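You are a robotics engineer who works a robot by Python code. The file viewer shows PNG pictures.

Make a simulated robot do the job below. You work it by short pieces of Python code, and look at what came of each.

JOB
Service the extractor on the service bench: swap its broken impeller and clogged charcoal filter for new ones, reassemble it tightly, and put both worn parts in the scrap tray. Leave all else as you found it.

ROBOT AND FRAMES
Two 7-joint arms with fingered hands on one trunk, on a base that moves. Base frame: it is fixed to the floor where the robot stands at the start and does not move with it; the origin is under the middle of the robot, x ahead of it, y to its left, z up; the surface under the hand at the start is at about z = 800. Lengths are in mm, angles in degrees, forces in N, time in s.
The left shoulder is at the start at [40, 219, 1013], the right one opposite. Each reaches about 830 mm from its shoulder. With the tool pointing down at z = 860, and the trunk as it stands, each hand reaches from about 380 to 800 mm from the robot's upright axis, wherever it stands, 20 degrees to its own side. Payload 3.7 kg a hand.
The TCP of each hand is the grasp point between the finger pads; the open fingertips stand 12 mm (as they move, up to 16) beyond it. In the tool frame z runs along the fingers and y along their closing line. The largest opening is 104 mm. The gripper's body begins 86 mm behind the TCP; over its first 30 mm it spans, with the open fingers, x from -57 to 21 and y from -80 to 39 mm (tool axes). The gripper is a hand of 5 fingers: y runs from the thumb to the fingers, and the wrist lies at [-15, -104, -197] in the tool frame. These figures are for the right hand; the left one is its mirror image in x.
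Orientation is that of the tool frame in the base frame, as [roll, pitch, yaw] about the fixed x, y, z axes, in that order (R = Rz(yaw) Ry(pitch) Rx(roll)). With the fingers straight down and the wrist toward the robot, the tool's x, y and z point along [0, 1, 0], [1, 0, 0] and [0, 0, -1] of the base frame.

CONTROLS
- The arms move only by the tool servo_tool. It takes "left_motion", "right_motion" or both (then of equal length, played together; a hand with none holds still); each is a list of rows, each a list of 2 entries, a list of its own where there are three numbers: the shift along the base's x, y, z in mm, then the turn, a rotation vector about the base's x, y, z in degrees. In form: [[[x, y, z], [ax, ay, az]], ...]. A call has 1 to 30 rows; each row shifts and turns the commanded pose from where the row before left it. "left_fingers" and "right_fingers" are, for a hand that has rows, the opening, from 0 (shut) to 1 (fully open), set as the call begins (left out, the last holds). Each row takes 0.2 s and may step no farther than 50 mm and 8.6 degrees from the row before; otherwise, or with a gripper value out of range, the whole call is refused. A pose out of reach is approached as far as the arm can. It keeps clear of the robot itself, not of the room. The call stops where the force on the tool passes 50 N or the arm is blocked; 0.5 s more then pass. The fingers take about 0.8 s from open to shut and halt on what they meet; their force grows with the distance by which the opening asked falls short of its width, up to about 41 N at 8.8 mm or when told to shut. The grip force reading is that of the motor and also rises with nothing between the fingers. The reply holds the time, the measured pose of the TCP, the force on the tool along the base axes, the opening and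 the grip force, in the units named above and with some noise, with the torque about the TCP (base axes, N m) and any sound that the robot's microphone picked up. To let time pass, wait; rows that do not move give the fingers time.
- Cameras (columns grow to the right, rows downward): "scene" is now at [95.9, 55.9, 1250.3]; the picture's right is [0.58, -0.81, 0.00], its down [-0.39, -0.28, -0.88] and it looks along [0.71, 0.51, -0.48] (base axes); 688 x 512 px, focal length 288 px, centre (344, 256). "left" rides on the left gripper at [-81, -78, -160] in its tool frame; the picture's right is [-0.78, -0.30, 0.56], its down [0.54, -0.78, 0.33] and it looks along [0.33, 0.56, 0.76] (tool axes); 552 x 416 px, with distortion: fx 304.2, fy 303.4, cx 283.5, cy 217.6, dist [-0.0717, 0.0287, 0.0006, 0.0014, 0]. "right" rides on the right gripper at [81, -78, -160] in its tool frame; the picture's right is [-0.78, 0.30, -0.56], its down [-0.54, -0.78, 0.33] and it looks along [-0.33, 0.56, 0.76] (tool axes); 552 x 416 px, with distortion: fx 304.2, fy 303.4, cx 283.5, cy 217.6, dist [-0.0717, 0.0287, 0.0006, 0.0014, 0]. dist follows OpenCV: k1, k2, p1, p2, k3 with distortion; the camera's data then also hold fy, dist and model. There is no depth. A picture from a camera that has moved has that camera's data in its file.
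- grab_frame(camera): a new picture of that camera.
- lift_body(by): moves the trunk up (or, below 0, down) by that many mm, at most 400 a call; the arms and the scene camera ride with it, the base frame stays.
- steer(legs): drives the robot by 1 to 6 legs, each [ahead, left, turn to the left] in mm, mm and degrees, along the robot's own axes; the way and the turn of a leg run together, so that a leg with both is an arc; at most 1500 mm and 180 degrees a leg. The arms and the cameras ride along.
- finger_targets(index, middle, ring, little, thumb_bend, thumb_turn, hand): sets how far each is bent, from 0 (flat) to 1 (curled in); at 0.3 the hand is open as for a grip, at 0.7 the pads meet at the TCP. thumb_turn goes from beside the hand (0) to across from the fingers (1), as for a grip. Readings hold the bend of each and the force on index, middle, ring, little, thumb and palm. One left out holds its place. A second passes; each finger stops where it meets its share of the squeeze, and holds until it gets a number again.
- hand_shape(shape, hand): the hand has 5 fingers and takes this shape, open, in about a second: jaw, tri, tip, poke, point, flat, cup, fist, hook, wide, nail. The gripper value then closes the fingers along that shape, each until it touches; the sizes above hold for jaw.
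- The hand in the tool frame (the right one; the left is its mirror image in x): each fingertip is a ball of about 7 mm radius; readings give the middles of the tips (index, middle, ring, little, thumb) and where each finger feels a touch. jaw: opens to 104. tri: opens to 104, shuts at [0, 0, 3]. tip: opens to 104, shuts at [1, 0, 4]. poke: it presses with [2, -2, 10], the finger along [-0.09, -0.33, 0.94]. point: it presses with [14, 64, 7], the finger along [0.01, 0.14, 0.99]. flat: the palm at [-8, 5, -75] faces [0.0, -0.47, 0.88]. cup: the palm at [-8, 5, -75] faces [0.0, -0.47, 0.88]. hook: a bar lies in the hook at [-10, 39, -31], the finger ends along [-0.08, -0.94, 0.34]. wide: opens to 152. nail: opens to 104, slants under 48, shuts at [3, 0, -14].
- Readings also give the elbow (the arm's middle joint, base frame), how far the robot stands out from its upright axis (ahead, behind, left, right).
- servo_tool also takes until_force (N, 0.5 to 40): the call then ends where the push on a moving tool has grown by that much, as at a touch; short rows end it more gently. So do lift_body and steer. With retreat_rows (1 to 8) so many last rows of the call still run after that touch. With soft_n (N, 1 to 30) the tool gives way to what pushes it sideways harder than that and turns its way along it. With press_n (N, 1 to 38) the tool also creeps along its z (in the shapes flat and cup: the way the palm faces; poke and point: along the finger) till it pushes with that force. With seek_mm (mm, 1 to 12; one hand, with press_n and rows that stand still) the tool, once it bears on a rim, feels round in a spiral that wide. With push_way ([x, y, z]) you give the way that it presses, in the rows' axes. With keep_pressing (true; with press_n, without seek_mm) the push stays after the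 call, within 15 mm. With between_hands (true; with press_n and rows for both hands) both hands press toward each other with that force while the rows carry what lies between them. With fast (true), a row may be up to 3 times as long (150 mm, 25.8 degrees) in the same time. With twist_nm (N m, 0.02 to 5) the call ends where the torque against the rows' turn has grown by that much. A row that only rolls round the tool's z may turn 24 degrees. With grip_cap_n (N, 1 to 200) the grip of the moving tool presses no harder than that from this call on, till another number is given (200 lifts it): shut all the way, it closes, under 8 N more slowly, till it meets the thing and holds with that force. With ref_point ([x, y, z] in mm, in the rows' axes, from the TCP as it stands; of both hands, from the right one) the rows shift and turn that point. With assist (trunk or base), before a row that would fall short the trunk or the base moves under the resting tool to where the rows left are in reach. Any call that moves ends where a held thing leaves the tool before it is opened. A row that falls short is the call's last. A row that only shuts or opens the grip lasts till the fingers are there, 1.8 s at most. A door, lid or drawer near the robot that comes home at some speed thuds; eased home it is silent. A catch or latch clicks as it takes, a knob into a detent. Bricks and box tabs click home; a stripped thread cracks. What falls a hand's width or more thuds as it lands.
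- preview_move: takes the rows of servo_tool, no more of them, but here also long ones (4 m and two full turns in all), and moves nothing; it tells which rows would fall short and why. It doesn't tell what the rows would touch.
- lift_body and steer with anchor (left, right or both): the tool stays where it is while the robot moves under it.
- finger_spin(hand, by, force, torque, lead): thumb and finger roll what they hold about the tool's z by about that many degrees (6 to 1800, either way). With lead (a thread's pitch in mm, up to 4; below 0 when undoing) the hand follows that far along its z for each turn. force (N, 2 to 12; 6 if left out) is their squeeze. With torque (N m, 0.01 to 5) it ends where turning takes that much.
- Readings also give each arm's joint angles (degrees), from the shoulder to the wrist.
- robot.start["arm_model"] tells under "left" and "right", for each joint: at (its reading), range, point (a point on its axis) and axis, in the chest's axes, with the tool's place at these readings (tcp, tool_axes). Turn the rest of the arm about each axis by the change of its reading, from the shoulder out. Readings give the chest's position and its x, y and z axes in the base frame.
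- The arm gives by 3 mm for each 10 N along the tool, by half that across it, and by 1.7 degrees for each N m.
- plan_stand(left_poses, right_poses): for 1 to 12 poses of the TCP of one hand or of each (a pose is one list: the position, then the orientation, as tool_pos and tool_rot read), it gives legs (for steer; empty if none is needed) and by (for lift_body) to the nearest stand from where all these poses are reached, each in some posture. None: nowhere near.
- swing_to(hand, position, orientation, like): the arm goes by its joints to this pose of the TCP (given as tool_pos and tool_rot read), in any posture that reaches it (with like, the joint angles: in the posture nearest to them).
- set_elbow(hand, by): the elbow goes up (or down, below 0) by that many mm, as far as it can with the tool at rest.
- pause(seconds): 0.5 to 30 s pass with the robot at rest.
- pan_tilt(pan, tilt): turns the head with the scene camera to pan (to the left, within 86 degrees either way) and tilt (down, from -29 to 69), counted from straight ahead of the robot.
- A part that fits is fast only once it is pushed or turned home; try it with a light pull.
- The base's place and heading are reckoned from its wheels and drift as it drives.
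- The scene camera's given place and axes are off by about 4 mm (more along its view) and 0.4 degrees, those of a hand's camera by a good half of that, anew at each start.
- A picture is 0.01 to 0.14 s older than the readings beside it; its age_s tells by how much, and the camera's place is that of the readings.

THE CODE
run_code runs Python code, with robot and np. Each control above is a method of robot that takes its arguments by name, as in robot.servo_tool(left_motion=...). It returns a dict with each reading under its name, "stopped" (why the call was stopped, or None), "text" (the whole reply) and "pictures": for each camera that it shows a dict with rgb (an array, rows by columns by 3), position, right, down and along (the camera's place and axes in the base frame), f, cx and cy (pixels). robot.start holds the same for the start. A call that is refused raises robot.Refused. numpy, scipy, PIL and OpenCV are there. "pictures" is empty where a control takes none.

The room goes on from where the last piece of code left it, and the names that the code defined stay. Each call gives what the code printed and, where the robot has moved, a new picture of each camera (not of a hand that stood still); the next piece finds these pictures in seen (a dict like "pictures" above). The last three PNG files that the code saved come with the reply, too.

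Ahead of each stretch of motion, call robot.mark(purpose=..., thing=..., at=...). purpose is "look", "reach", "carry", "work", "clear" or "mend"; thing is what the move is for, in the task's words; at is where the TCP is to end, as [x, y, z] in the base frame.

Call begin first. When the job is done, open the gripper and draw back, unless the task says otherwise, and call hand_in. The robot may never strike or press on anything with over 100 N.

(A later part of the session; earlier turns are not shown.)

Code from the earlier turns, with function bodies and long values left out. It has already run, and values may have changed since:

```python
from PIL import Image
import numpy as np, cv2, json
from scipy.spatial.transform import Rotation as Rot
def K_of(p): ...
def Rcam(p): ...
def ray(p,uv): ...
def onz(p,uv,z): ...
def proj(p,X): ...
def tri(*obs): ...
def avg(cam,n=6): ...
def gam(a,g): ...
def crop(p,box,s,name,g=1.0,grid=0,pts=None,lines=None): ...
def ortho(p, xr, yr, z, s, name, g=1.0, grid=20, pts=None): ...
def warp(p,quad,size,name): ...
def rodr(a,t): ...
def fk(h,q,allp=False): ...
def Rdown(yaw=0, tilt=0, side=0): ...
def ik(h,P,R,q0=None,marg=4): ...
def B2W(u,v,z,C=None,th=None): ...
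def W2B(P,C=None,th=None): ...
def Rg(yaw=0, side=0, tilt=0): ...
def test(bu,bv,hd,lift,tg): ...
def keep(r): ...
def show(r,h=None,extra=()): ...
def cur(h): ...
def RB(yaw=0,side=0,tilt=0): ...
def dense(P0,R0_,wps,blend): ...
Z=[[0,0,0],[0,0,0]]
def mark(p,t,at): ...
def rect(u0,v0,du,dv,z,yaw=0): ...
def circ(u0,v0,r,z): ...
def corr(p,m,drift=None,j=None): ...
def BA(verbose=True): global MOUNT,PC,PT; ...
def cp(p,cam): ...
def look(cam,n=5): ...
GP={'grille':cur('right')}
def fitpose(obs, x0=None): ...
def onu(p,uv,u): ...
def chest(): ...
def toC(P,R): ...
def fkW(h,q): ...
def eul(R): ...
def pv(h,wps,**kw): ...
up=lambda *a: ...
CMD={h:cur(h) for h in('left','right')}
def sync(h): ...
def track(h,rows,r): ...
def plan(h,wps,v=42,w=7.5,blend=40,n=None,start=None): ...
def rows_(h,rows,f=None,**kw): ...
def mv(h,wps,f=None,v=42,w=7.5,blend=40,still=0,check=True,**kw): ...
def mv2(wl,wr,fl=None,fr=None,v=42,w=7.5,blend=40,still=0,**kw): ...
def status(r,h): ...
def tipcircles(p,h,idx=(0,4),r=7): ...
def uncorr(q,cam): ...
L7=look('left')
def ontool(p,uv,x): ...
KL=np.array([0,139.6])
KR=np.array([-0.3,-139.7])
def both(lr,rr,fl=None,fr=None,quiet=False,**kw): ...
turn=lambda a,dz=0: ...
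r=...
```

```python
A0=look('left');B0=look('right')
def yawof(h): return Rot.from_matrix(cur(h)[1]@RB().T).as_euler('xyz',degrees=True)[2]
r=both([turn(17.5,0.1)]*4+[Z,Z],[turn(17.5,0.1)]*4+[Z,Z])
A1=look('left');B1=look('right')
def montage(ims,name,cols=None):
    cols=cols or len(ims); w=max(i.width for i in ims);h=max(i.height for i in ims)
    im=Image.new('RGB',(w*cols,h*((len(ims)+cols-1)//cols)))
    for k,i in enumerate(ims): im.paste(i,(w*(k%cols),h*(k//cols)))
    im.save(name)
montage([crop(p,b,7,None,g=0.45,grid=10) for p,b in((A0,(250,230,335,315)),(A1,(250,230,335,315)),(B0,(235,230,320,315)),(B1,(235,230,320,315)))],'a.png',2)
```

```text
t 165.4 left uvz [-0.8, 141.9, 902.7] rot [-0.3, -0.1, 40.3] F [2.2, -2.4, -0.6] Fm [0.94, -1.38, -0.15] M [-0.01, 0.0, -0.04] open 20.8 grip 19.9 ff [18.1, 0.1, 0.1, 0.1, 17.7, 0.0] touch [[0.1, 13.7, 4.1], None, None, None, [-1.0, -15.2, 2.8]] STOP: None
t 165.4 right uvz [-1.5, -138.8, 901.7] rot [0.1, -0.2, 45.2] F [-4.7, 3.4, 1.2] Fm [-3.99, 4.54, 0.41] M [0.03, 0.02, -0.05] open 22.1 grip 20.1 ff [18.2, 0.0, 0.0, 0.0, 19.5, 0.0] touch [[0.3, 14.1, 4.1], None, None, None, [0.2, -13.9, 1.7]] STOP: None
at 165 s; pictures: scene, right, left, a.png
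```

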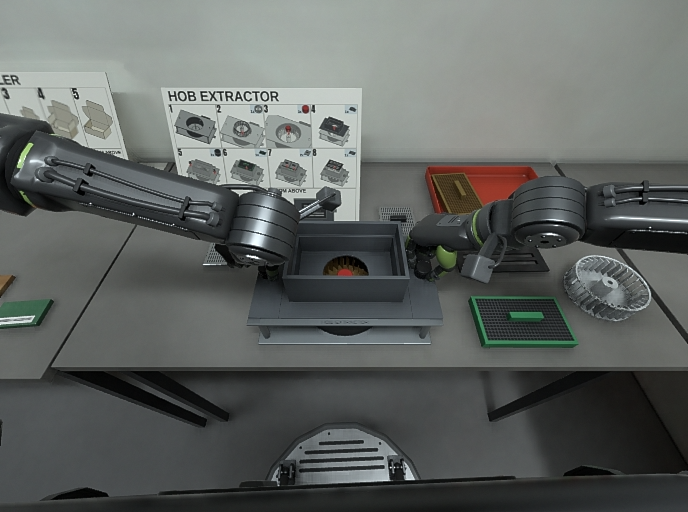

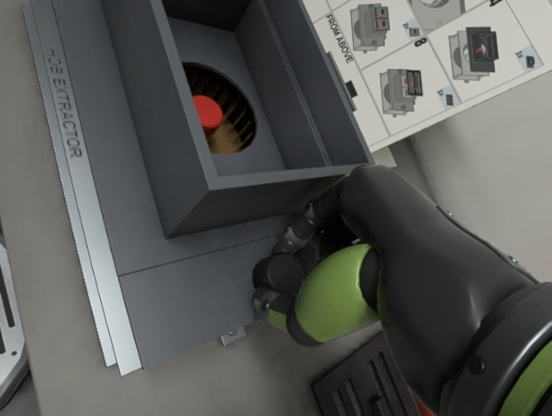

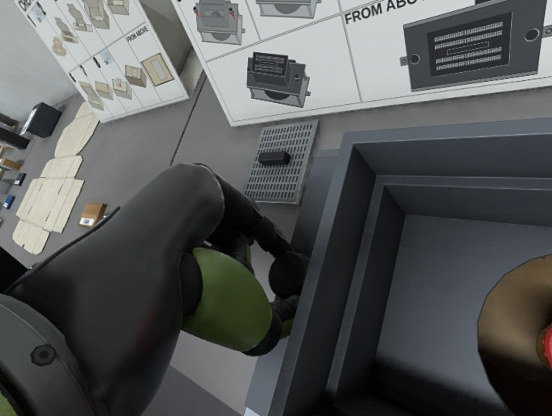

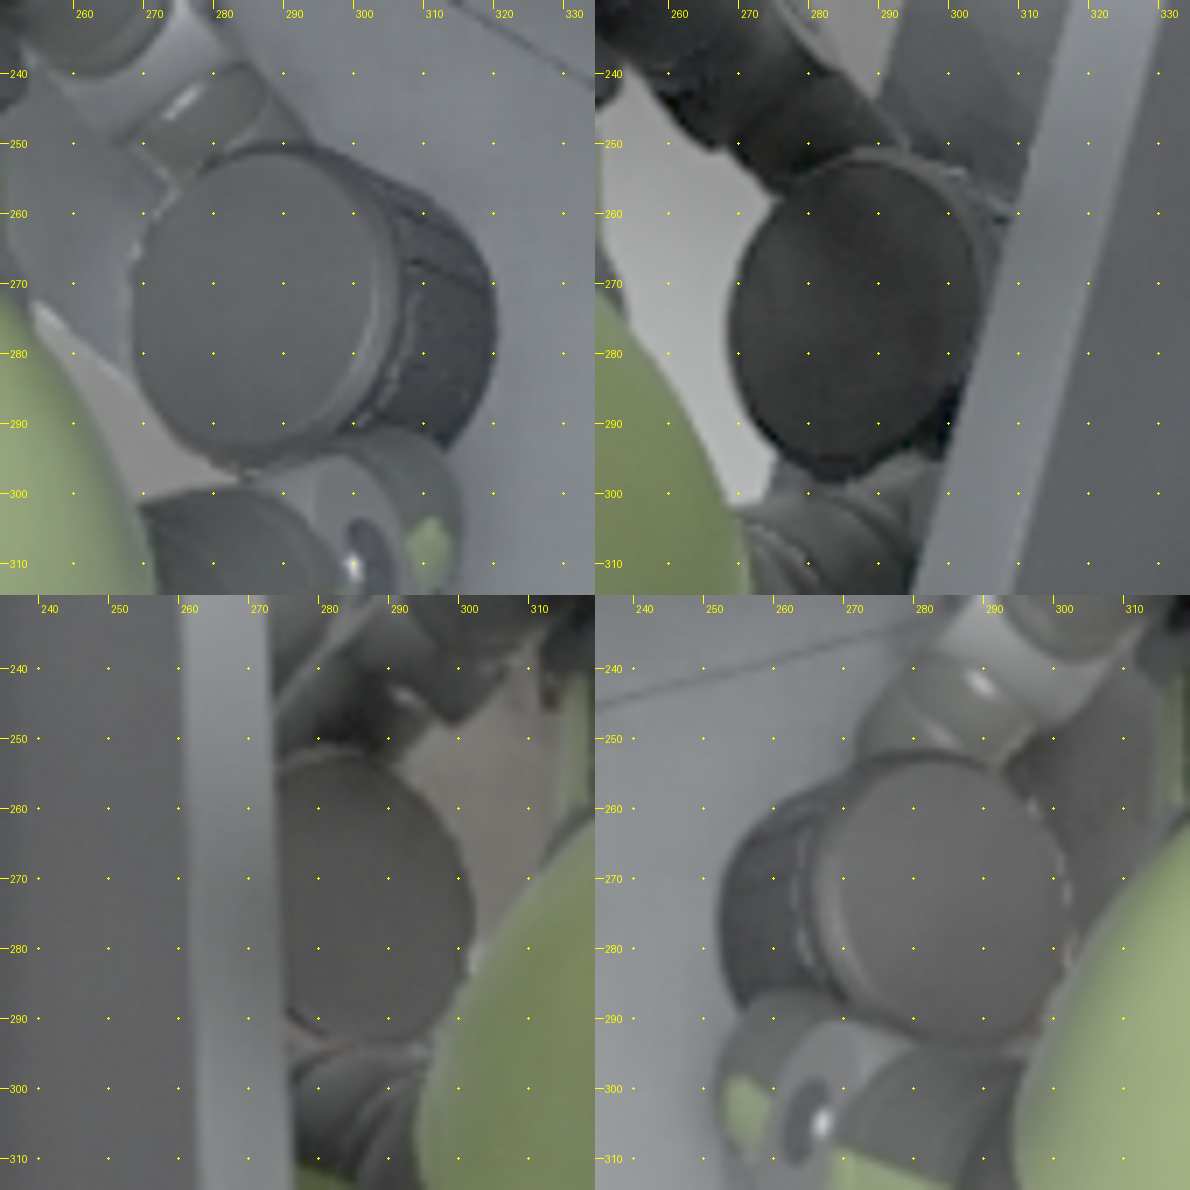

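```python
YR={'left':(-45,40),'right':(-40,45),}
CTR={'left':B2W(-0.7,140.8,0)[:2],'right':B2W(-0.8,-139.3,0)[:2]}
def turnrows(h,yaw,z,n=4,ctr=None):
    P,R=CMD[h]; c=CTR[h] if ctr is None else ctr
    d=np.r_[c,z]-P
    y0=Rot.from_matrix(R@RB().T).as_euler('xyz',degrees=True)[2]
    return d,yaw-y0
def mkrows(h,yaw,z,n=4):
    d,a=turnrows(h,yaw,z)
    # pure rolls about the tool's z, and the small shift in a row of its own
    ax=-CMD[h][1][:,2]
    return [[[0,0,0],(ax*a/n).round(3).tolist()]]*n, [d.round(2).tolist(),[0,0,0]]
r=both([Z],[Z],0.37,0.37,quiet=True)
for k in range(1):
    rr={}
    for h in('left','right'):
        d,a=turnrows(h,YR[h][0],902.7); rr[h]=[[(d/4).round(3).tolist(),[0,0,a/4]]]*4
    try:
        r=both(rr['left'],rr['right'])
    except robot.Refused as e: print('refused',e)
```

```text
t 169.2 left uvz [-0.0, 142.1, 905.0] rot [-0.0, 0.1, -45.2] F [-0.4, 0.6, 0.6] Fm None M [0.03, -0.02, 0.0] open 38.1 grip 0.0 ff [0.0, 0.0, 0.0, 0.0, 0.0, 0.1] touch None STOP: None
t 169.2 right uvz [-0.3, -139.6, 902.5] rot [0.4, -0.2, -39.9] F [-0.1, 0.6, -0.5] Fm None M [0.03, 0.01, 0.03] open 39.6 grip 0.0 ff [0.0, 0.0, 0.1, 0.0, 0.1, 0.0] touch None STOP: None
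at 169 s; pictures: scene, right, left
```

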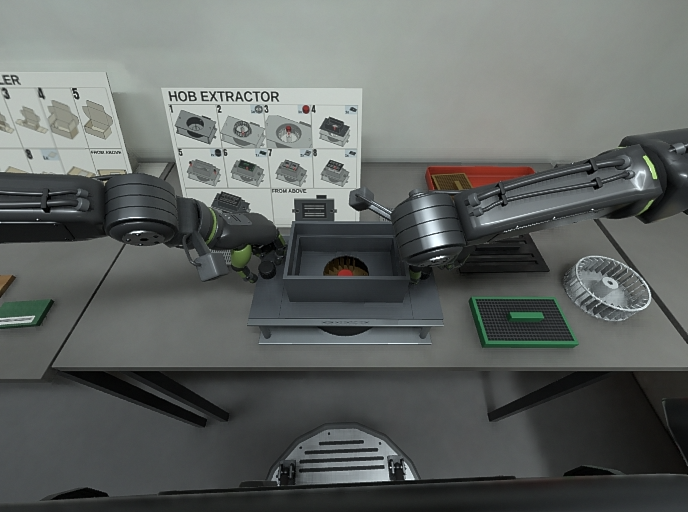

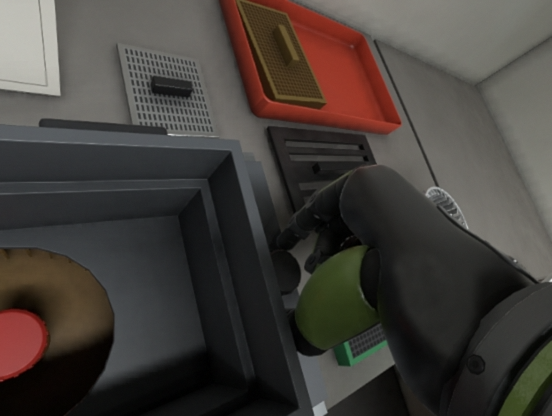

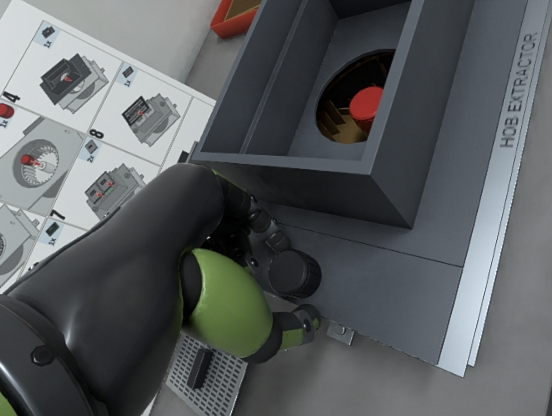

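```python
def goto_rows(h,yaw,z,n=4):
    d,a=turnrows(h,yaw,z); return [[(d/n).round(3).tolist(),[0,0,round(a/n,3)]]]*n
def brief(r,hs):
    print(r['t'],*[f"| {h[0]} {np.round(W2B(cur(h)[0]),1).tolist()} yaw {yawof(h):.0f} F {r.get(h+'_mean force',r[h+'_contact_force'])} Mz {r[h+'_moment'][2]} op {r[h+'_opening']} tz {[t[2] for t in (r.get(h+'_touch') or []) if t]}" for h in hs],r['stopped'] or '', {k:r[k] for k in r if 'sound' in k or 'heard' in k} or '')
def stroke(hs,y,z,cap=14,still=2,**kw):
    rr={h:[Z]+goto_rows(h,y[h],z[h])+[Z]*still for h in hs}
    r=both(rr.get('left'),rr.get('right'),0,0,quiet=True,grip_cap_n=cap,**kw); brief(r,hs); return r
def back(hs,y,z,op=0.37):
    rr={h:[Z]+goto_rows(h,y[h],z[h]) for h in hs}
    r=both(rr.get('left'),rr.get('right'),op,op,quiet=True); return r
H=['left','right']; Y0={h:YR[h][0] for h in H}; Y1={h:YR[h][1] for h in H}
ZK={'left':902.7,'right':902.7}; NS={'left':1,'right':1}
CTR['left']=B2W(-0.7,140.5,0)[:2]
for k in range(2):
    if k: r=back(H,Y0,ZK)
    r=stroke(H,Y1,{h:ZK[h]+1.8 for h in H})
    for h in H: NS[h]+=1; ZK[h]+=0.3
    if r['stopped']: break
print(r['text'])
```

```text
172.0 | l [-1.0, 142.7, 903.6] yaw 40 F [-1.12, 2.14, -1.69] Mz -0.04 op 21.6 tz [3.5, 2.7] | r [-0.3, -139.5, 902.8] yaw 45 F [-0.26, 2.45, -0.57] Mz 0.04 op 23.9 tz [4.3, 2.2]  
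177.9 | l [-0.0, 140.6, 904.0] yaw 40 F [-0.94, 1.3, -2.65] Mz -0.03 op 24.1 tz [4.0, 3.2] | r [0.7, -138.9, 903.5] yaw 45 F [1.4, 2.69, -0.88] Mz -0.02 op 20.6 tz [4.2, 2.7]  
t: 177.9
left_tool_pos: [479.9, 540.2, 904.0]
left_tool_rot: [-179.9, 0.1, 134.2]
left_contact_force: [-0.8, 1.4, -3.2]
left_mean force: [-0.94, 1.3, -2.65]
left_moment: [-0.01, -0.02, -0.03]
left_opening: 24.1
left_finger_force: 14.2
left_shape: tip
left_bend: [0.61, 1.0, 1.0, 1.0, 0.62, 1.0]
left_finger forces: [11.4, 0.0, 0.0, 0.1, 11.5, 0.0]
left_fingertips: [[-0.1, 19.0, 3.9], [8.0, -1.3, -59.5], [25.1, -4.5, -66.3], [37.0, -5.1, -70.2], [0.9, -19.5, 2.5]]
left_touch: [[-0.3, 14.0, 4.0], -, -, -, [0.8, -13.7, 3.2]]
left_joint angles: [106.7, 27.6, -111.7, 126.8, 68.0, -96.9, 136.8]
left_elbow: [369.6, 753.8, 1198.6]
right_tool_pos: [500.9, 261.5, 903.5]
right_tool_rot: [179.9, -0.1, 139.3]
right_contact_force: [1.9, 2.3, -1.1]
right_mean force: [1.4, 2.69, -0.88]
right_moment: [0.05, 0.01, -0.02]
right_opening: 20.6
right_finger_force: 14.0
right_shape: tip
right_bend: [0.61, 1.0, 1.0, 1.0, 0.61, 1.0]
right_finger forces: [14.3, 0.0, 0.0, 0.0, 11.6, 0.1]
right_fingertips: [[0.9, 17.4, 3.7], [-6.9, -3.6, -59.4], [-25.5, -5.2, -65.2], [-37.4, -6.6, -70.9], [1.1, -20.4, 3.1]]
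right_touch: [[0.1, 12.4, 4.2], -, -, -, [0.7, -15.5, 2.7]]
right_joint angles: [112.3, 61.5, -120.6, 131.2, 69.6, -42.2, 35.3]
right_elbow: [338.5, -93.6, 1177.4]
left joints allow a turn about the tool's z of: [90.0, -50.0]
right joints allow a turn about the tool's z of: [130.0, -200.0]
trunk travel left (down, up): [-359.0, 112.0]
robot x, y, heading: [88.9, 371.7, 6.0]
stands out: [456.0, 367.0, 419.0, 561.0]
chest position: [92.2, 371.8, 1122.3]
chest axes: [[0.9942, 0.1077, -0.0024], [-0.1077, 0.9942, 0.0003], [0.0024, 0.0, 1.0]]
head pan, tilt: [-2.0, 51.9]
at 178 s; pictures: scene, right, left
```

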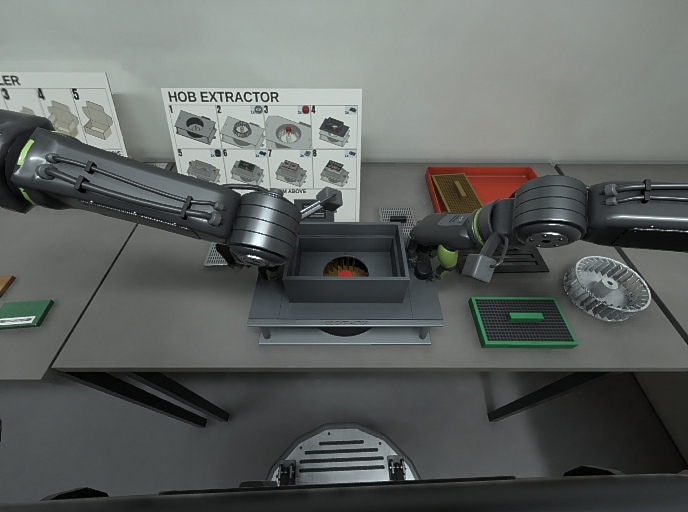

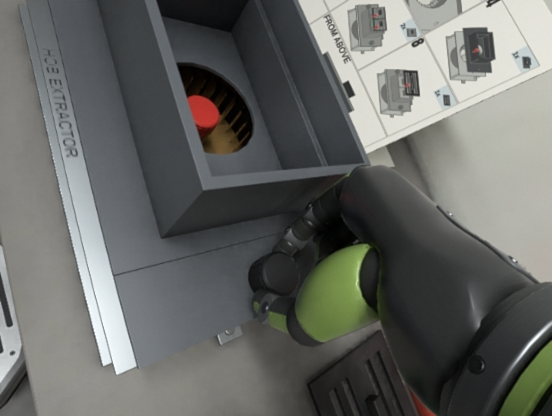

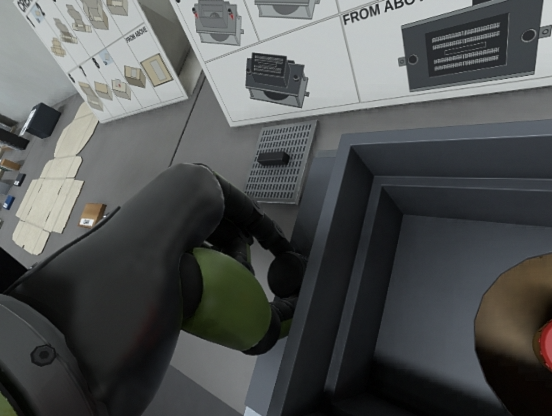

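```python
CTR['right']=B2W(0,-138.9,0)[:2]; CTR['left']=B2W(-0.8,140.7,0)[:2]
def isfree(r,h):
    F=np.array(r[h+'_mean force']); return F[2]>-0.7 and np.hypot(F[0],F[1])<0.9
KP=[]
for k in range(5):
    r=back(H,Y0,ZK); KP.append(('L',NS['left'],look('left',3)))
    r=stroke(H,Y1,{h:ZK[h]+2.6 for h in H}); 
    for h in H: NS[h]+=1; ZK[h]+=0.3
    KP.append(('R',NS['right'],look('right',3)))
    if r['stopped'] or any(isfree(r,h) for h in H): break
print(NS,ZK)
montage([crop(p,(250,230,335,315) if s=='L' else (235,230,320,315),4,None,g=0.45,lines=[circ(*(KL if s=='L' else KR),14,z) for z in(888,905)]) for s,n,p in sorted(KP,key=lambda t:t[:2])],'a.png',len(KP)//2)
```

```text
183.1 | l [-0.2, 139.6, 904.5] yaw 40 F [1.63, -0.3, -4.08] Mz -0.01 op 23.1 tz [3.5, 2.1] | r [0.1, -141.0, 905.9] yaw 45 F [0.19, 2.38, -0.43] Mz 0.02 op 20.9 tz [3.5, 2.1]  
188.1 | l [-1.0, 140.5, 905.4] yaw 40 F [2.27, 0.5, -5.15] Mz -0.04 op 20.2 tz [3.3, 2.7] | r [0.8, -138.6, 905.1] yaw 45 F [-1.75, 1.45, -2.47] Mz 0.0 op 22.2 tz [3.6, 2.0]  
193.8 | l [-1.7, 138.2, 905.5] yaw 40 F [0.24, -0.09, -4.1] Mz -0.02 op 22.2 tz [4.5, 3.3] | r [0.6, -139.5, 906.2] yaw 45 F [-0.89, 2.55, -1.6] Mz 0.0 op 21.1 tz [3.4, 2.3]  
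199.1 | l [-1.1, 140.6, 906.7] yaw 40 F [0.34, 0.78, -3.32] Mz -0.02 op 22.0 tz [3.4, 2.2] | r [-0.4, -139.0, 905.8] yaw 45 F [-1.24, 2.11, -1.38] Mz -0.02 op 21.6 tz [3.8, 2.7]  
204.4 | l [0.2, 140.0, 906.9] yaw 40 F [0.78, 1.69, -4.58] Mz -0.05 op 21.1 tz [4.1, 3.1] | r [1.4, -140.1, 906.8] yaw 45 F [0.26, 1.67, -1.78] Mz -0.02 op 20.4 tz [4.6, 2.1]  
{'left': 8, 'right': 8} {'left': 904.7999999999997, 'right': 904.7999999999997}
at 204 s; pictures: scene, a.png
```

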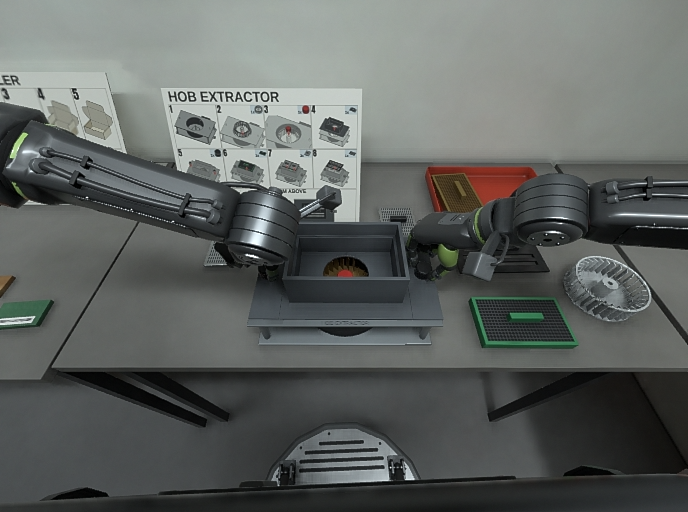

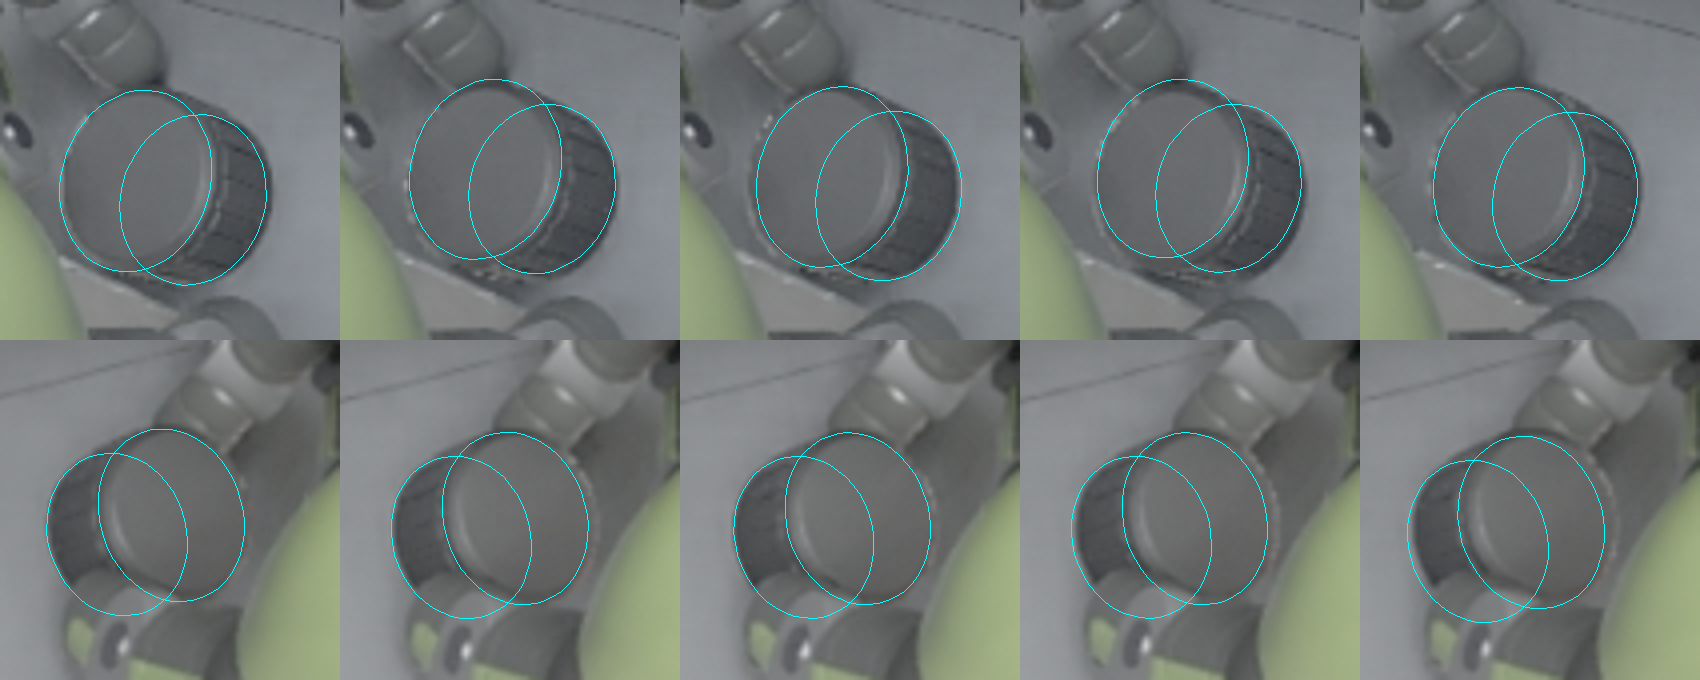

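```python
def isfree(r,h):
    F=np.array(r[h+'_mean force']); return F[2]>-0.8 and np.hypot(F[0],F[1])<1.2
KP=[]
for k in range(8):
    r=back(H,Y0,ZK); KP.append(('L',NS['left'],look('left',3)))
    r=stroke(H,Y1,{'left':ZK['left']+2.0,'right':ZK['right']+3.0}); 
    for h in H: NS[h]+=1; ZK[h]+=0.26
    KP.append(('R',NS['right'],look('right',3)))
    if r['stopped'] or any(isfree(r,h) for h in H): break
print(NS,ZK)
KP2=[k for k in KP if k[1]>=NS['left']-4]
montage([crop(p,(250,230,335,315) if s=='L' else (235,230,320,315),4,None,g=0.45,lines=[circ(*(KL if s=='L' else KR),14,z) for z in(888,905)]) for s,n,p in sorted(KP[-8:],key=lambda t:t[:2])],'a.png',len(KP[-8:])//2)
```

```text
210.3 | l [-2.7, 138.8, 906.5] yaw 40 F [-0.39, -0.84, -4.92] Mz -0.02 op 25.3 tz [2.7, 2.4] | r [-1.2, -140.2, 906.7] yaw 45 F [-1.89, 1.72, -2.81] Mz -0.03 op 23.8 tz [4.1, 1.9]  
215.9 | l [-0.7, 140.0, 906.2] yaw 40 F [-0.41, 1.24, -2.01] Mz -0.04 op 21.8 tz [3.5, 1.7] | r [-1.6, -137.6, 908.1] yaw 45 F [-2.94, 1.53, -1.0] Mz -0.03 op 20.8 tz [4.5, 2.5]  
221.0 | l [-0.9, 140.3, 906.6] yaw 40 F [1.97, 0.81, -2.62] Mz -0.03 op 22.0 tz [3.4, 2.3] | r [-0.0, -138.6, 907.0] yaw 45 F [-0.22, 0.86, -3.71] Mz -0.02 op 20.9 tz [3.9, 2.4]  
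227.0 | l [-1.4, 141.1, 906.9] yaw 40 F [-1.86, 1.74, -0.45] Mz 0.01 op 24.4 tz [3.7, 2.4] | r [-0.9, -139.5, 907.2] yaw 45 F [-2.15, 1.5, -2.86] Mz -0.03 op 23.1 tz [4.4, 1.9]  
231.8 | l [-1.5, 140.1, 906.4] yaw 40 F [1.09, -0.49, -3.41] Mz -0.02 op 21.7 tz [4.0, 3.3] | r [-1.7, -138.6, 906.6] yaw 45 F [-2.31, 2.23, -1.4] Mz -0.04 op 22.3 tz [4.3, 1.9]  
236.9 | l [-0.8, 140.5, 907.3] yaw 40 F [1.72, 0.69, -1.35] Mz -0.01 op 20.8 tz [3.5, 3.5] | r [-0.4, -139.0, 908.0] yaw 45 F [-1.01, 2.98, -2.79] Mz -0.06 op 20.3 tz [4.1, 3.4]  
242.3 | l [-1.2, 139.9, 907.7] yaw 40 F [-1.37, 1.14, -2.46] Mz -0.03 op 24.4 tz [4.2, 2.2] | r [-1.6, -140.4, 909.3] yaw 45 F [-3.25, -0.73, -1.67] Mz -0.04 op 23.3 tz [3.1, 3.4]  
248.6 | l [-1.5, 141.2, 909.3] yaw 40 F [-0.42, 0.07, -0.21] Mz 0.0 op 24.7 tz [3.6, 2.5] | r [-1.7, -138.8, 908.5] yaw 45 F [-3.57, 1.61, -1.14] Mz -0.02 op 24.0 tz [3.4, 2.0]  
{'left': 16, 'right': 16} {'left': 906.8799999999997, 'right': 906.8799999999997}
at 249 s; pictures: scene, right, left, a.png
```

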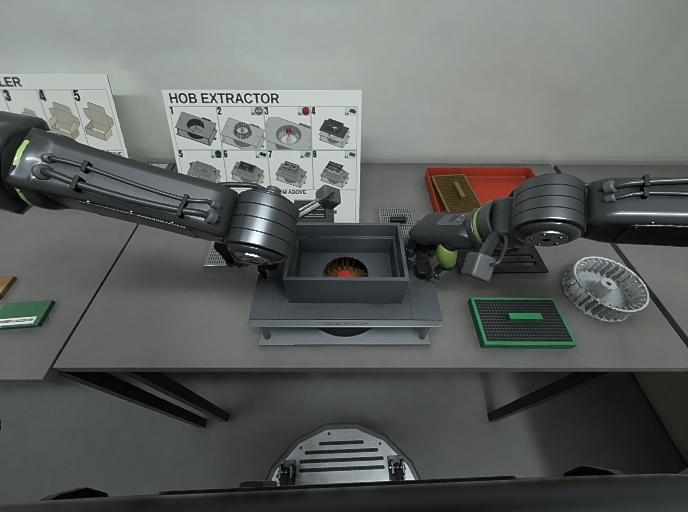

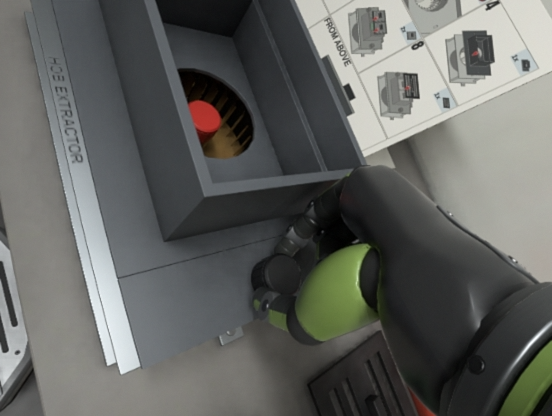

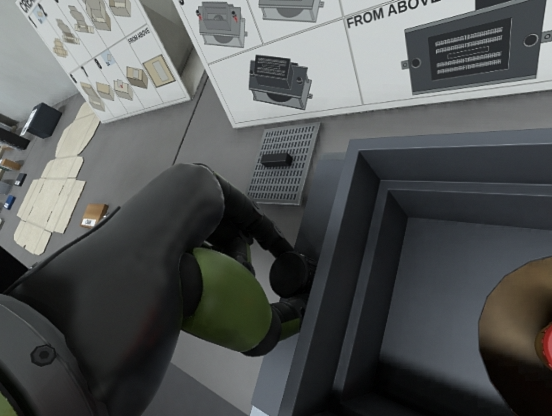

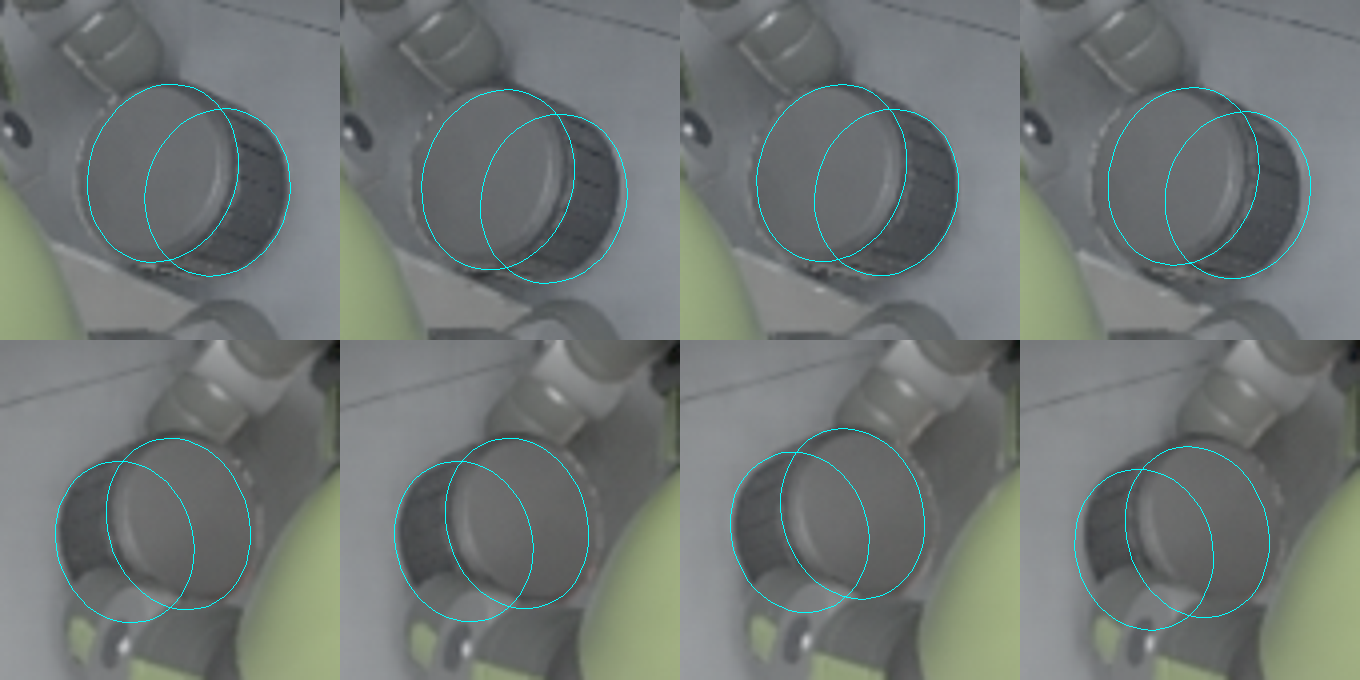

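```python
GP['knobL']=cur('left'); KL0=look('left')
mark('carry','left cover knob',B2W(130,400,814))
r=rows_('left',up(2,3,4,6)+[Z,Z],until_force=4)
KL1=look('left')
montage([crop(p,(240,220,350,330),6,None,g=0.45,grid=10) for p in(KL0,KL1)],'a.png')
```

```text
t 250.0 left uvz [-0.4, 140.5, 923.9] rot [-0.2, 0.2, 39.9] F [0.1, 0.1, -0.2] Fm [-0.31, 0.01, 0.08] M [0.0, -0.02, 0.0] open 24.8 grip 6.2 ff [5.4, 0.0, 0.0, 0.0, 5.5, 0.1] touch [[-1.3, 13.2, 3.5], None, None, None, [-0.5, -14.7, 3.9]] STOP: None
at 250 s; pictures: scene, left, a.png
```

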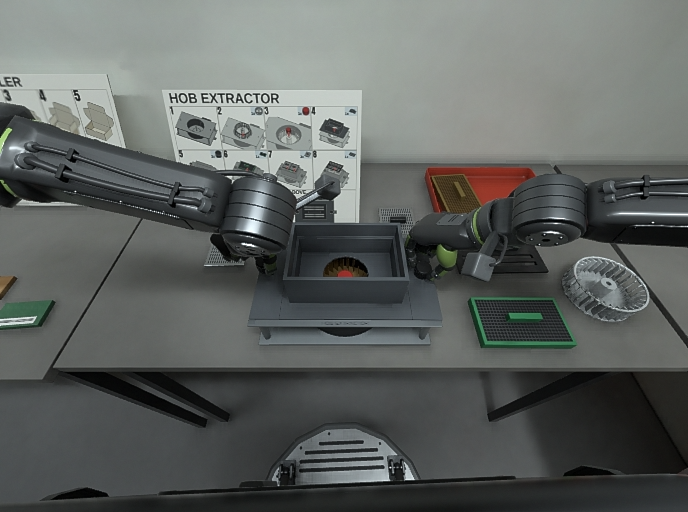

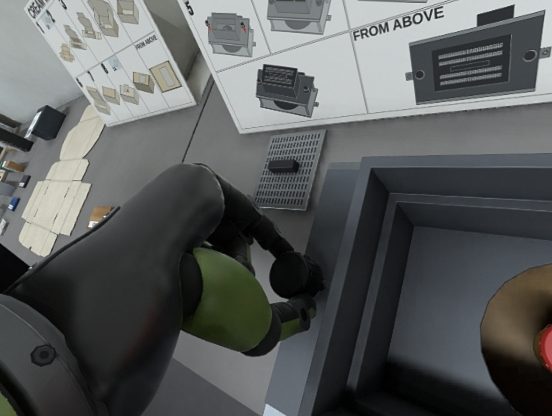

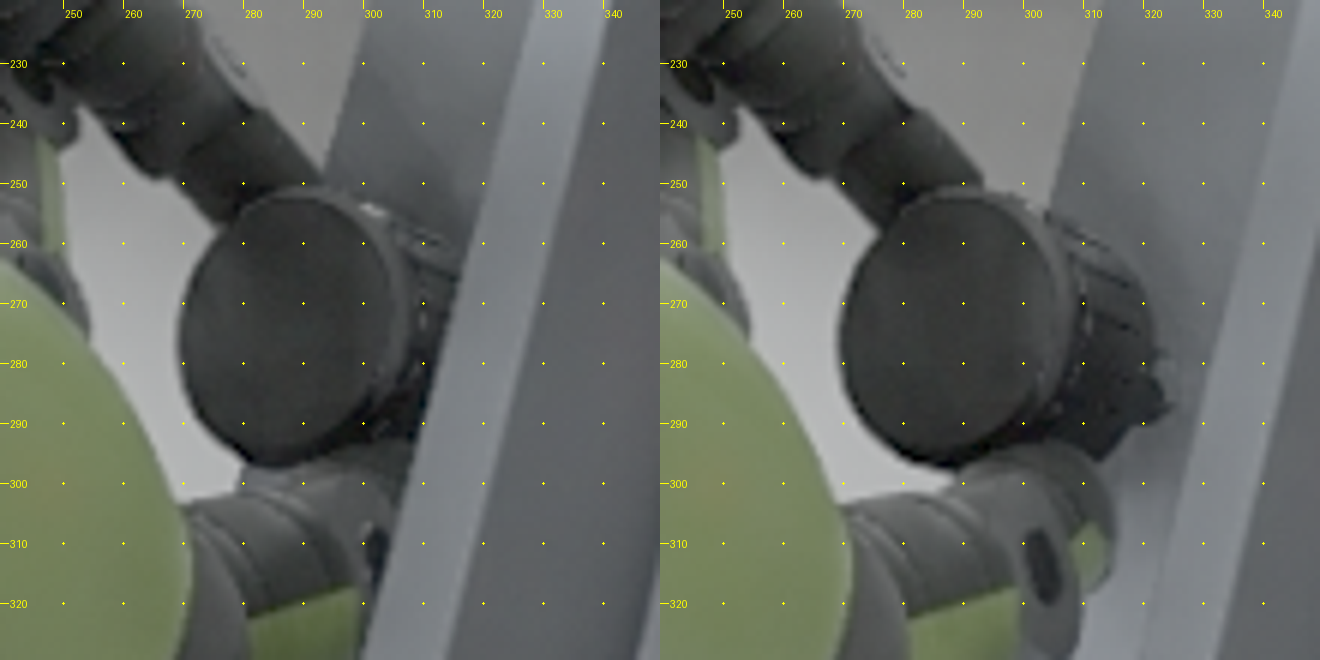

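```python
r=mv('left',[(B2W(10,170,945),RB(30)),(B2W(125,400,900),RB(0)),(B2W(125,400,824),RB(0))],blend=50,v=36)
assert r['left_opening']>18
r=mv('left',[(B2W(125,400,806),None)],v=3,until_force=1.5,check=False)
KL2=look('left')
crop(KL2,(240,220,350,330),6,'a.png',g=0.45,grid=10)
```

```text
t 253.5 left uvz [124.8, 400.8, 823.7] rot [0.0, 0.0, -0.0] F [-0.4, 0.0, -0.2] Fm None M [0.04, 0.02, 0.02] open 23.9 grip 5.8 ff [5.6, 0.1, 0.1, 0.1, 5.7, 0.1] touch [[-0.8, 14.1, 4.1], None, None, None, [-1.3, -15.0, 3.7]] STOP: None
t 255.3 left uvz [125.7, 400.6, 813.7] rot [0.0, -0.1, -0.2] F [0.0, -0.4, 0.8] Fm None M [-0.02, 0.04, 0.02] open 23.8 grip 6.8 ff [6.2, 0.0, 0.0, 0.1, 6.2, 0.0] touch [[-2.0, 14.3, 3.7], None, None, None, [-0.6, -13.9, 3.2]] STOP: stopped in row 6 (left hand): the force on the tool changed by as much as was asked; the commanded pose now lies on the row's line, as far along as the tool got
at 255 s; pictures: scene, left, a.png
```

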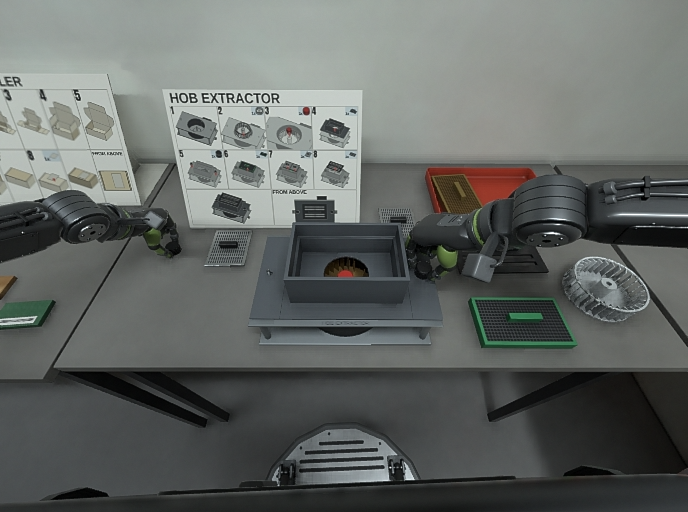

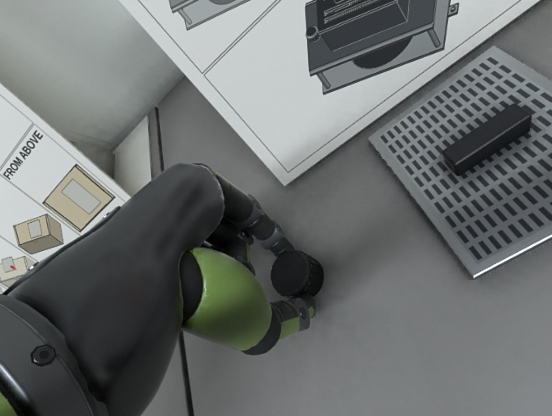

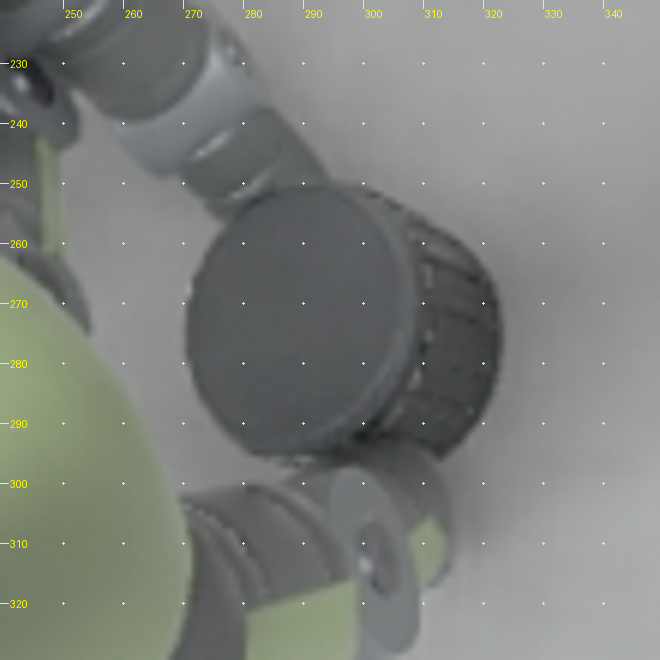

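```python
GP['knobL_set']=cur('left')
mark('clear','left cover knob',B2W(20,270,1010))
r=rows_('left',[Z,Z],f=0.40)
KL3=look('left')
r=mv('left',[(B2W(125,400,880),None),(B2W(20,270,1010),None)])
mark('work','right cover knob',B2W(*KR,910))
H=['right']
for k in range(4):
    r=back(H,Y0,ZK)
    r=stroke(H,Y1,{'right':ZK['right']+3.0})
    for h in H: NS[h]+=1; ZK[h]+=0.26
    if r['stopped'] or any(isfree(r,h) for h in H): break
print(NS)
```

```text
t 256.8 left uvz [125.6, 400.9, 813.2] rot [0.0, -0.1, -0.2] F [0.1, 0.1, 0.1] Fm [0.0, 0.04, 0.11] M [-0.01, -0.01, 0.02] open 42.0 grip 0.0 ff [0.1, 0.0, 0.1, 0.0, 0.0, 0.0] touch None STOP: None
t 258.9 left uvz [18.5, 269.5, 1011.0] rot [0.0, -0.1, 0.0] F [0.2, 0.1, 0.4] Fm None M [0.02, 0.0, -0.02] open 42.0 grip 0.0 ff [0.1, 0.1, 0.1, 0.0, 0.0, 0.1] touch None STOP: None
263.8 | r [-3.5, -139.7, 908.3] yaw 45 F [-3.37, -2.68, -1.62] Mz -0.03 op 24.9 tz [2.8, 3.2]  
269.5 | r [-2.1, -137.2, 910.8] yaw 45 F [-5.9, 2.2, -1.47] Mz -0.01 op 22.2 tz [4.3, 3.0]  
275.3 | r [-1.6, -138.8, 911.2] yaw 45 F [-0.78, 2.2, -0.3] Mz -0.01 op 23.1 tz [4.1, 3.1]  
280.1 | r [-1.2, -140.2, 910.2] yaw 45 F [-0.34, 0.5, -0.08] Mz -0.01 op 20.1 tz [3.9, 2.7]  
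{'left': 16, 'right': 20}
at 280 s; pictures: scene, right, left
```

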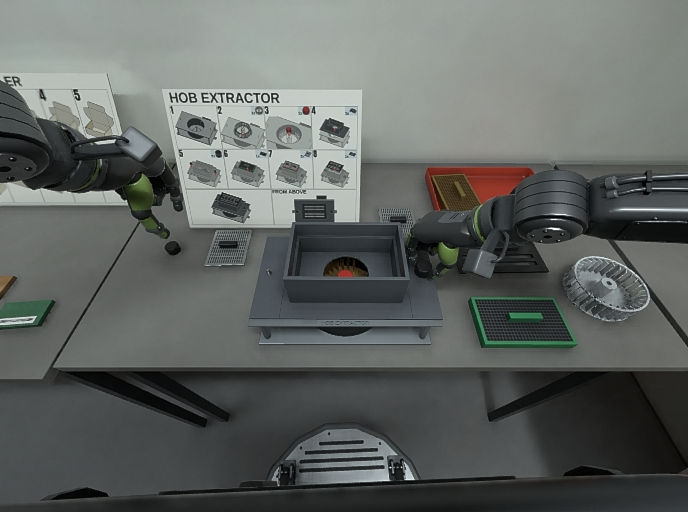

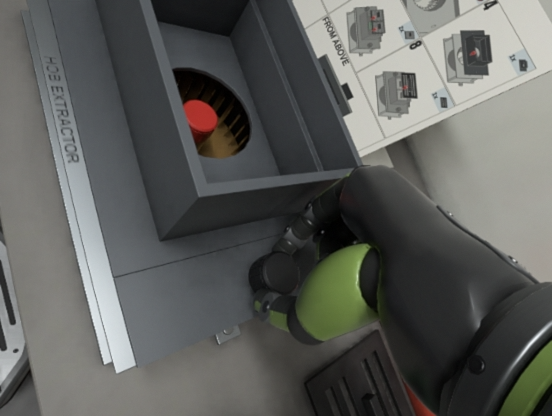

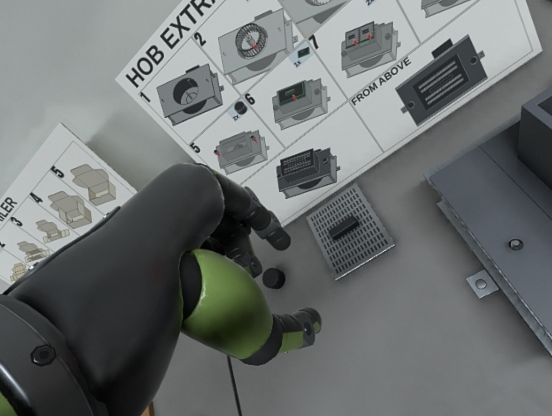

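```python
GP['knobR']=cur('right'); KR0=look('right')
mark('carry','right cover knob',B2W(112,-208,815))
r=rows_('right',up(2,3,4,6),until_force=4)
assert not r['stopped'] and r['right_opening']>18
KR1=look('right')
r=mv('right',[(B2W(10,-165,935),RB(45)),(B2W(112,-212,915),RB(45)),(B2W(112,-208,824),RB(45))],blend=30,v=30)
assert r['right_opening']>18
r=mv('right',[(B2W(112,-208,806),None)],v=3,until_force=1.5,check=False)
KR2=look('right')
montage([crop(p,(225,220,335,330),4.5,None,g=0.45,grid=10) for p in(KR0,KR1,KR2)],'a.png')
```

```text
t 281.3 right uvz [-0.9, -139.8, 924.9] rot [0.2, 0.3, 45.1] F [-0.3, -0.6, -0.1] Fm None M [0.01, -0.04, -0.02] open 20.1 grip 14.3 ff [13.1, 0.0, 0.0, 0.0, 13.0, 0.1] touch [[1.0, 14.1, 3.9], None, None, None, [1.1, -13.6, 3.5]] STOP: None
t 283.6 right uvz [110.9, -210.1, 822.3] rot [0.2, 0.2, 45.2] F [-0.8, -0.4, -0.4] Fm None M [0.02, 0.0, 0.02] open 20.1 grip 13.9 ff [13.2, 0.1, 0.0, 0.0, 13.0, 0.0] touch [[0.8, 14.3, 3.6], None, None, None, [1.3, -14.6, 2.8]] STOP: None
t 285.2 right uvz [112.2, -208.6, 815.1] rot [0.0, 0.0, 45.2] F [0.1, -0.7, 0.2] Fm None M [0.01, 0.01, -0.01] open 20.1 grip 14.0 ff [13.4, 0.1, 0.0, 0.0, 13.5, 0.0] touch [[1.3, 14.3, 3.9], None, None, None, [0.8, -13.3, 3.4]] STOP: stopped in row 6 (right hand): the force on the tool changed by as much as was asked; the commanded pose now lies on the row's line, as far along as the tool got
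at 285 s; pictures: scene, right, a.png
```

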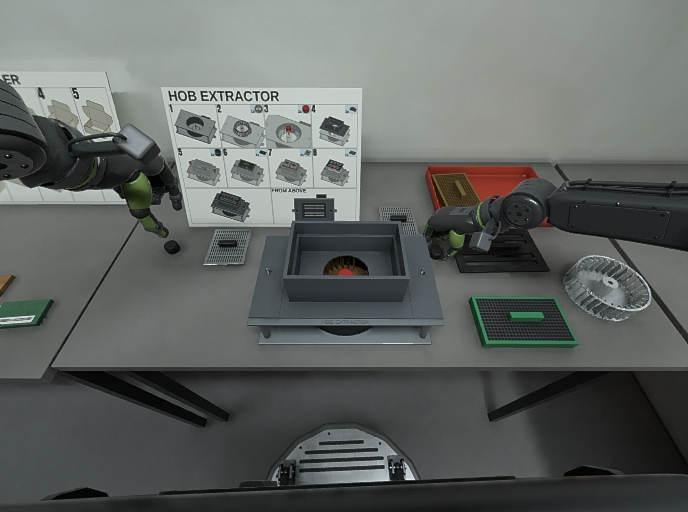

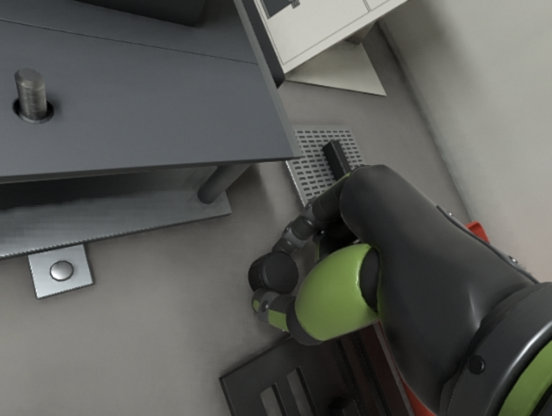

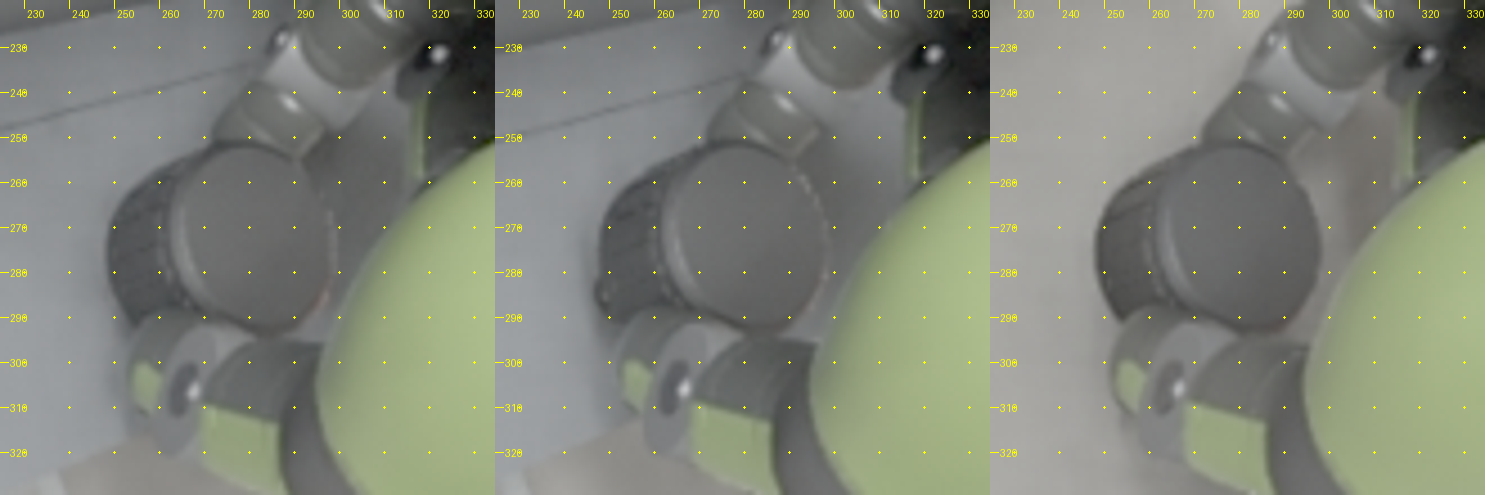

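```python
GP['knobR_set']=cur('right')
mark('clear','right cover knob',B2W(40,-250,990))
r=rows_('right',[Z,Z],f=0.38)
KR3=look('right')
r=mv('right',[(B2W(112,-215,900),None),(B2W(30,-250,990),RB(15))])
mark('reach','cover',B2W(0,0,925))
r=robot.hand_shape(shape='wide',hand='left'); status(r,'left'); print(r['left_fingertips'],r['left_bend'])
R7=look('right');S7=look('scene');L8=look('left')
crop(KR3,(0,30,120,150),8,'a.png',g=0.7,grid=10,lines=[circ(0,-140,3,900),circ(0,-140,5,888)])
```

```text
t 286.9 right uvz [112.2, -208.6, 814.9] rot [0.0, 0.0, 45.2] F [0.0, -0.1, 0.2] Fm [-0.14, -0.06, 0.6] M [-0.03, -0.04, -0.02] open 38.8 grip 0.1 ff [0.0, 0.0, 0.1, 0.0, 0.0, 0.0] touch None STOP: None
t 288.8 right uvz [29.6, -249.9, 989.4] rot [0.1, -0.5, 15.0] F [0.9, -0.8, 0.1] Fm None M [0.01, -0.03, 0.04] open 38.2 grip 0.0 ff [0.0, 0.1, 0.1, 0.1, 0.1, 0.0] touch None STOP: None
t 289.7 left uvz [20.4, 269.7, 1010.2] rot [0.0, -0.1, -0.1] F [1.4, -0.4, 0.7] Fm None M [-0.01, -0.02, -0.03] open 150.4 grip 0.1 ff [0.1, 0.0, 0.0, 0.0, 0.0, 0.1] touch None STOP: None
[[-6.2, 82.3, -13.1], [11.2, 78.2, -11.4], [28.6, 75.6, -12.3], [45.7, 70.4, -29.5], [1.1, -82.6, -13.3]] [0.15, 0.19, 0.19, 0.12, 0.0, 1.0]
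at 290 s; pictures: scene, right, left, a.png
```

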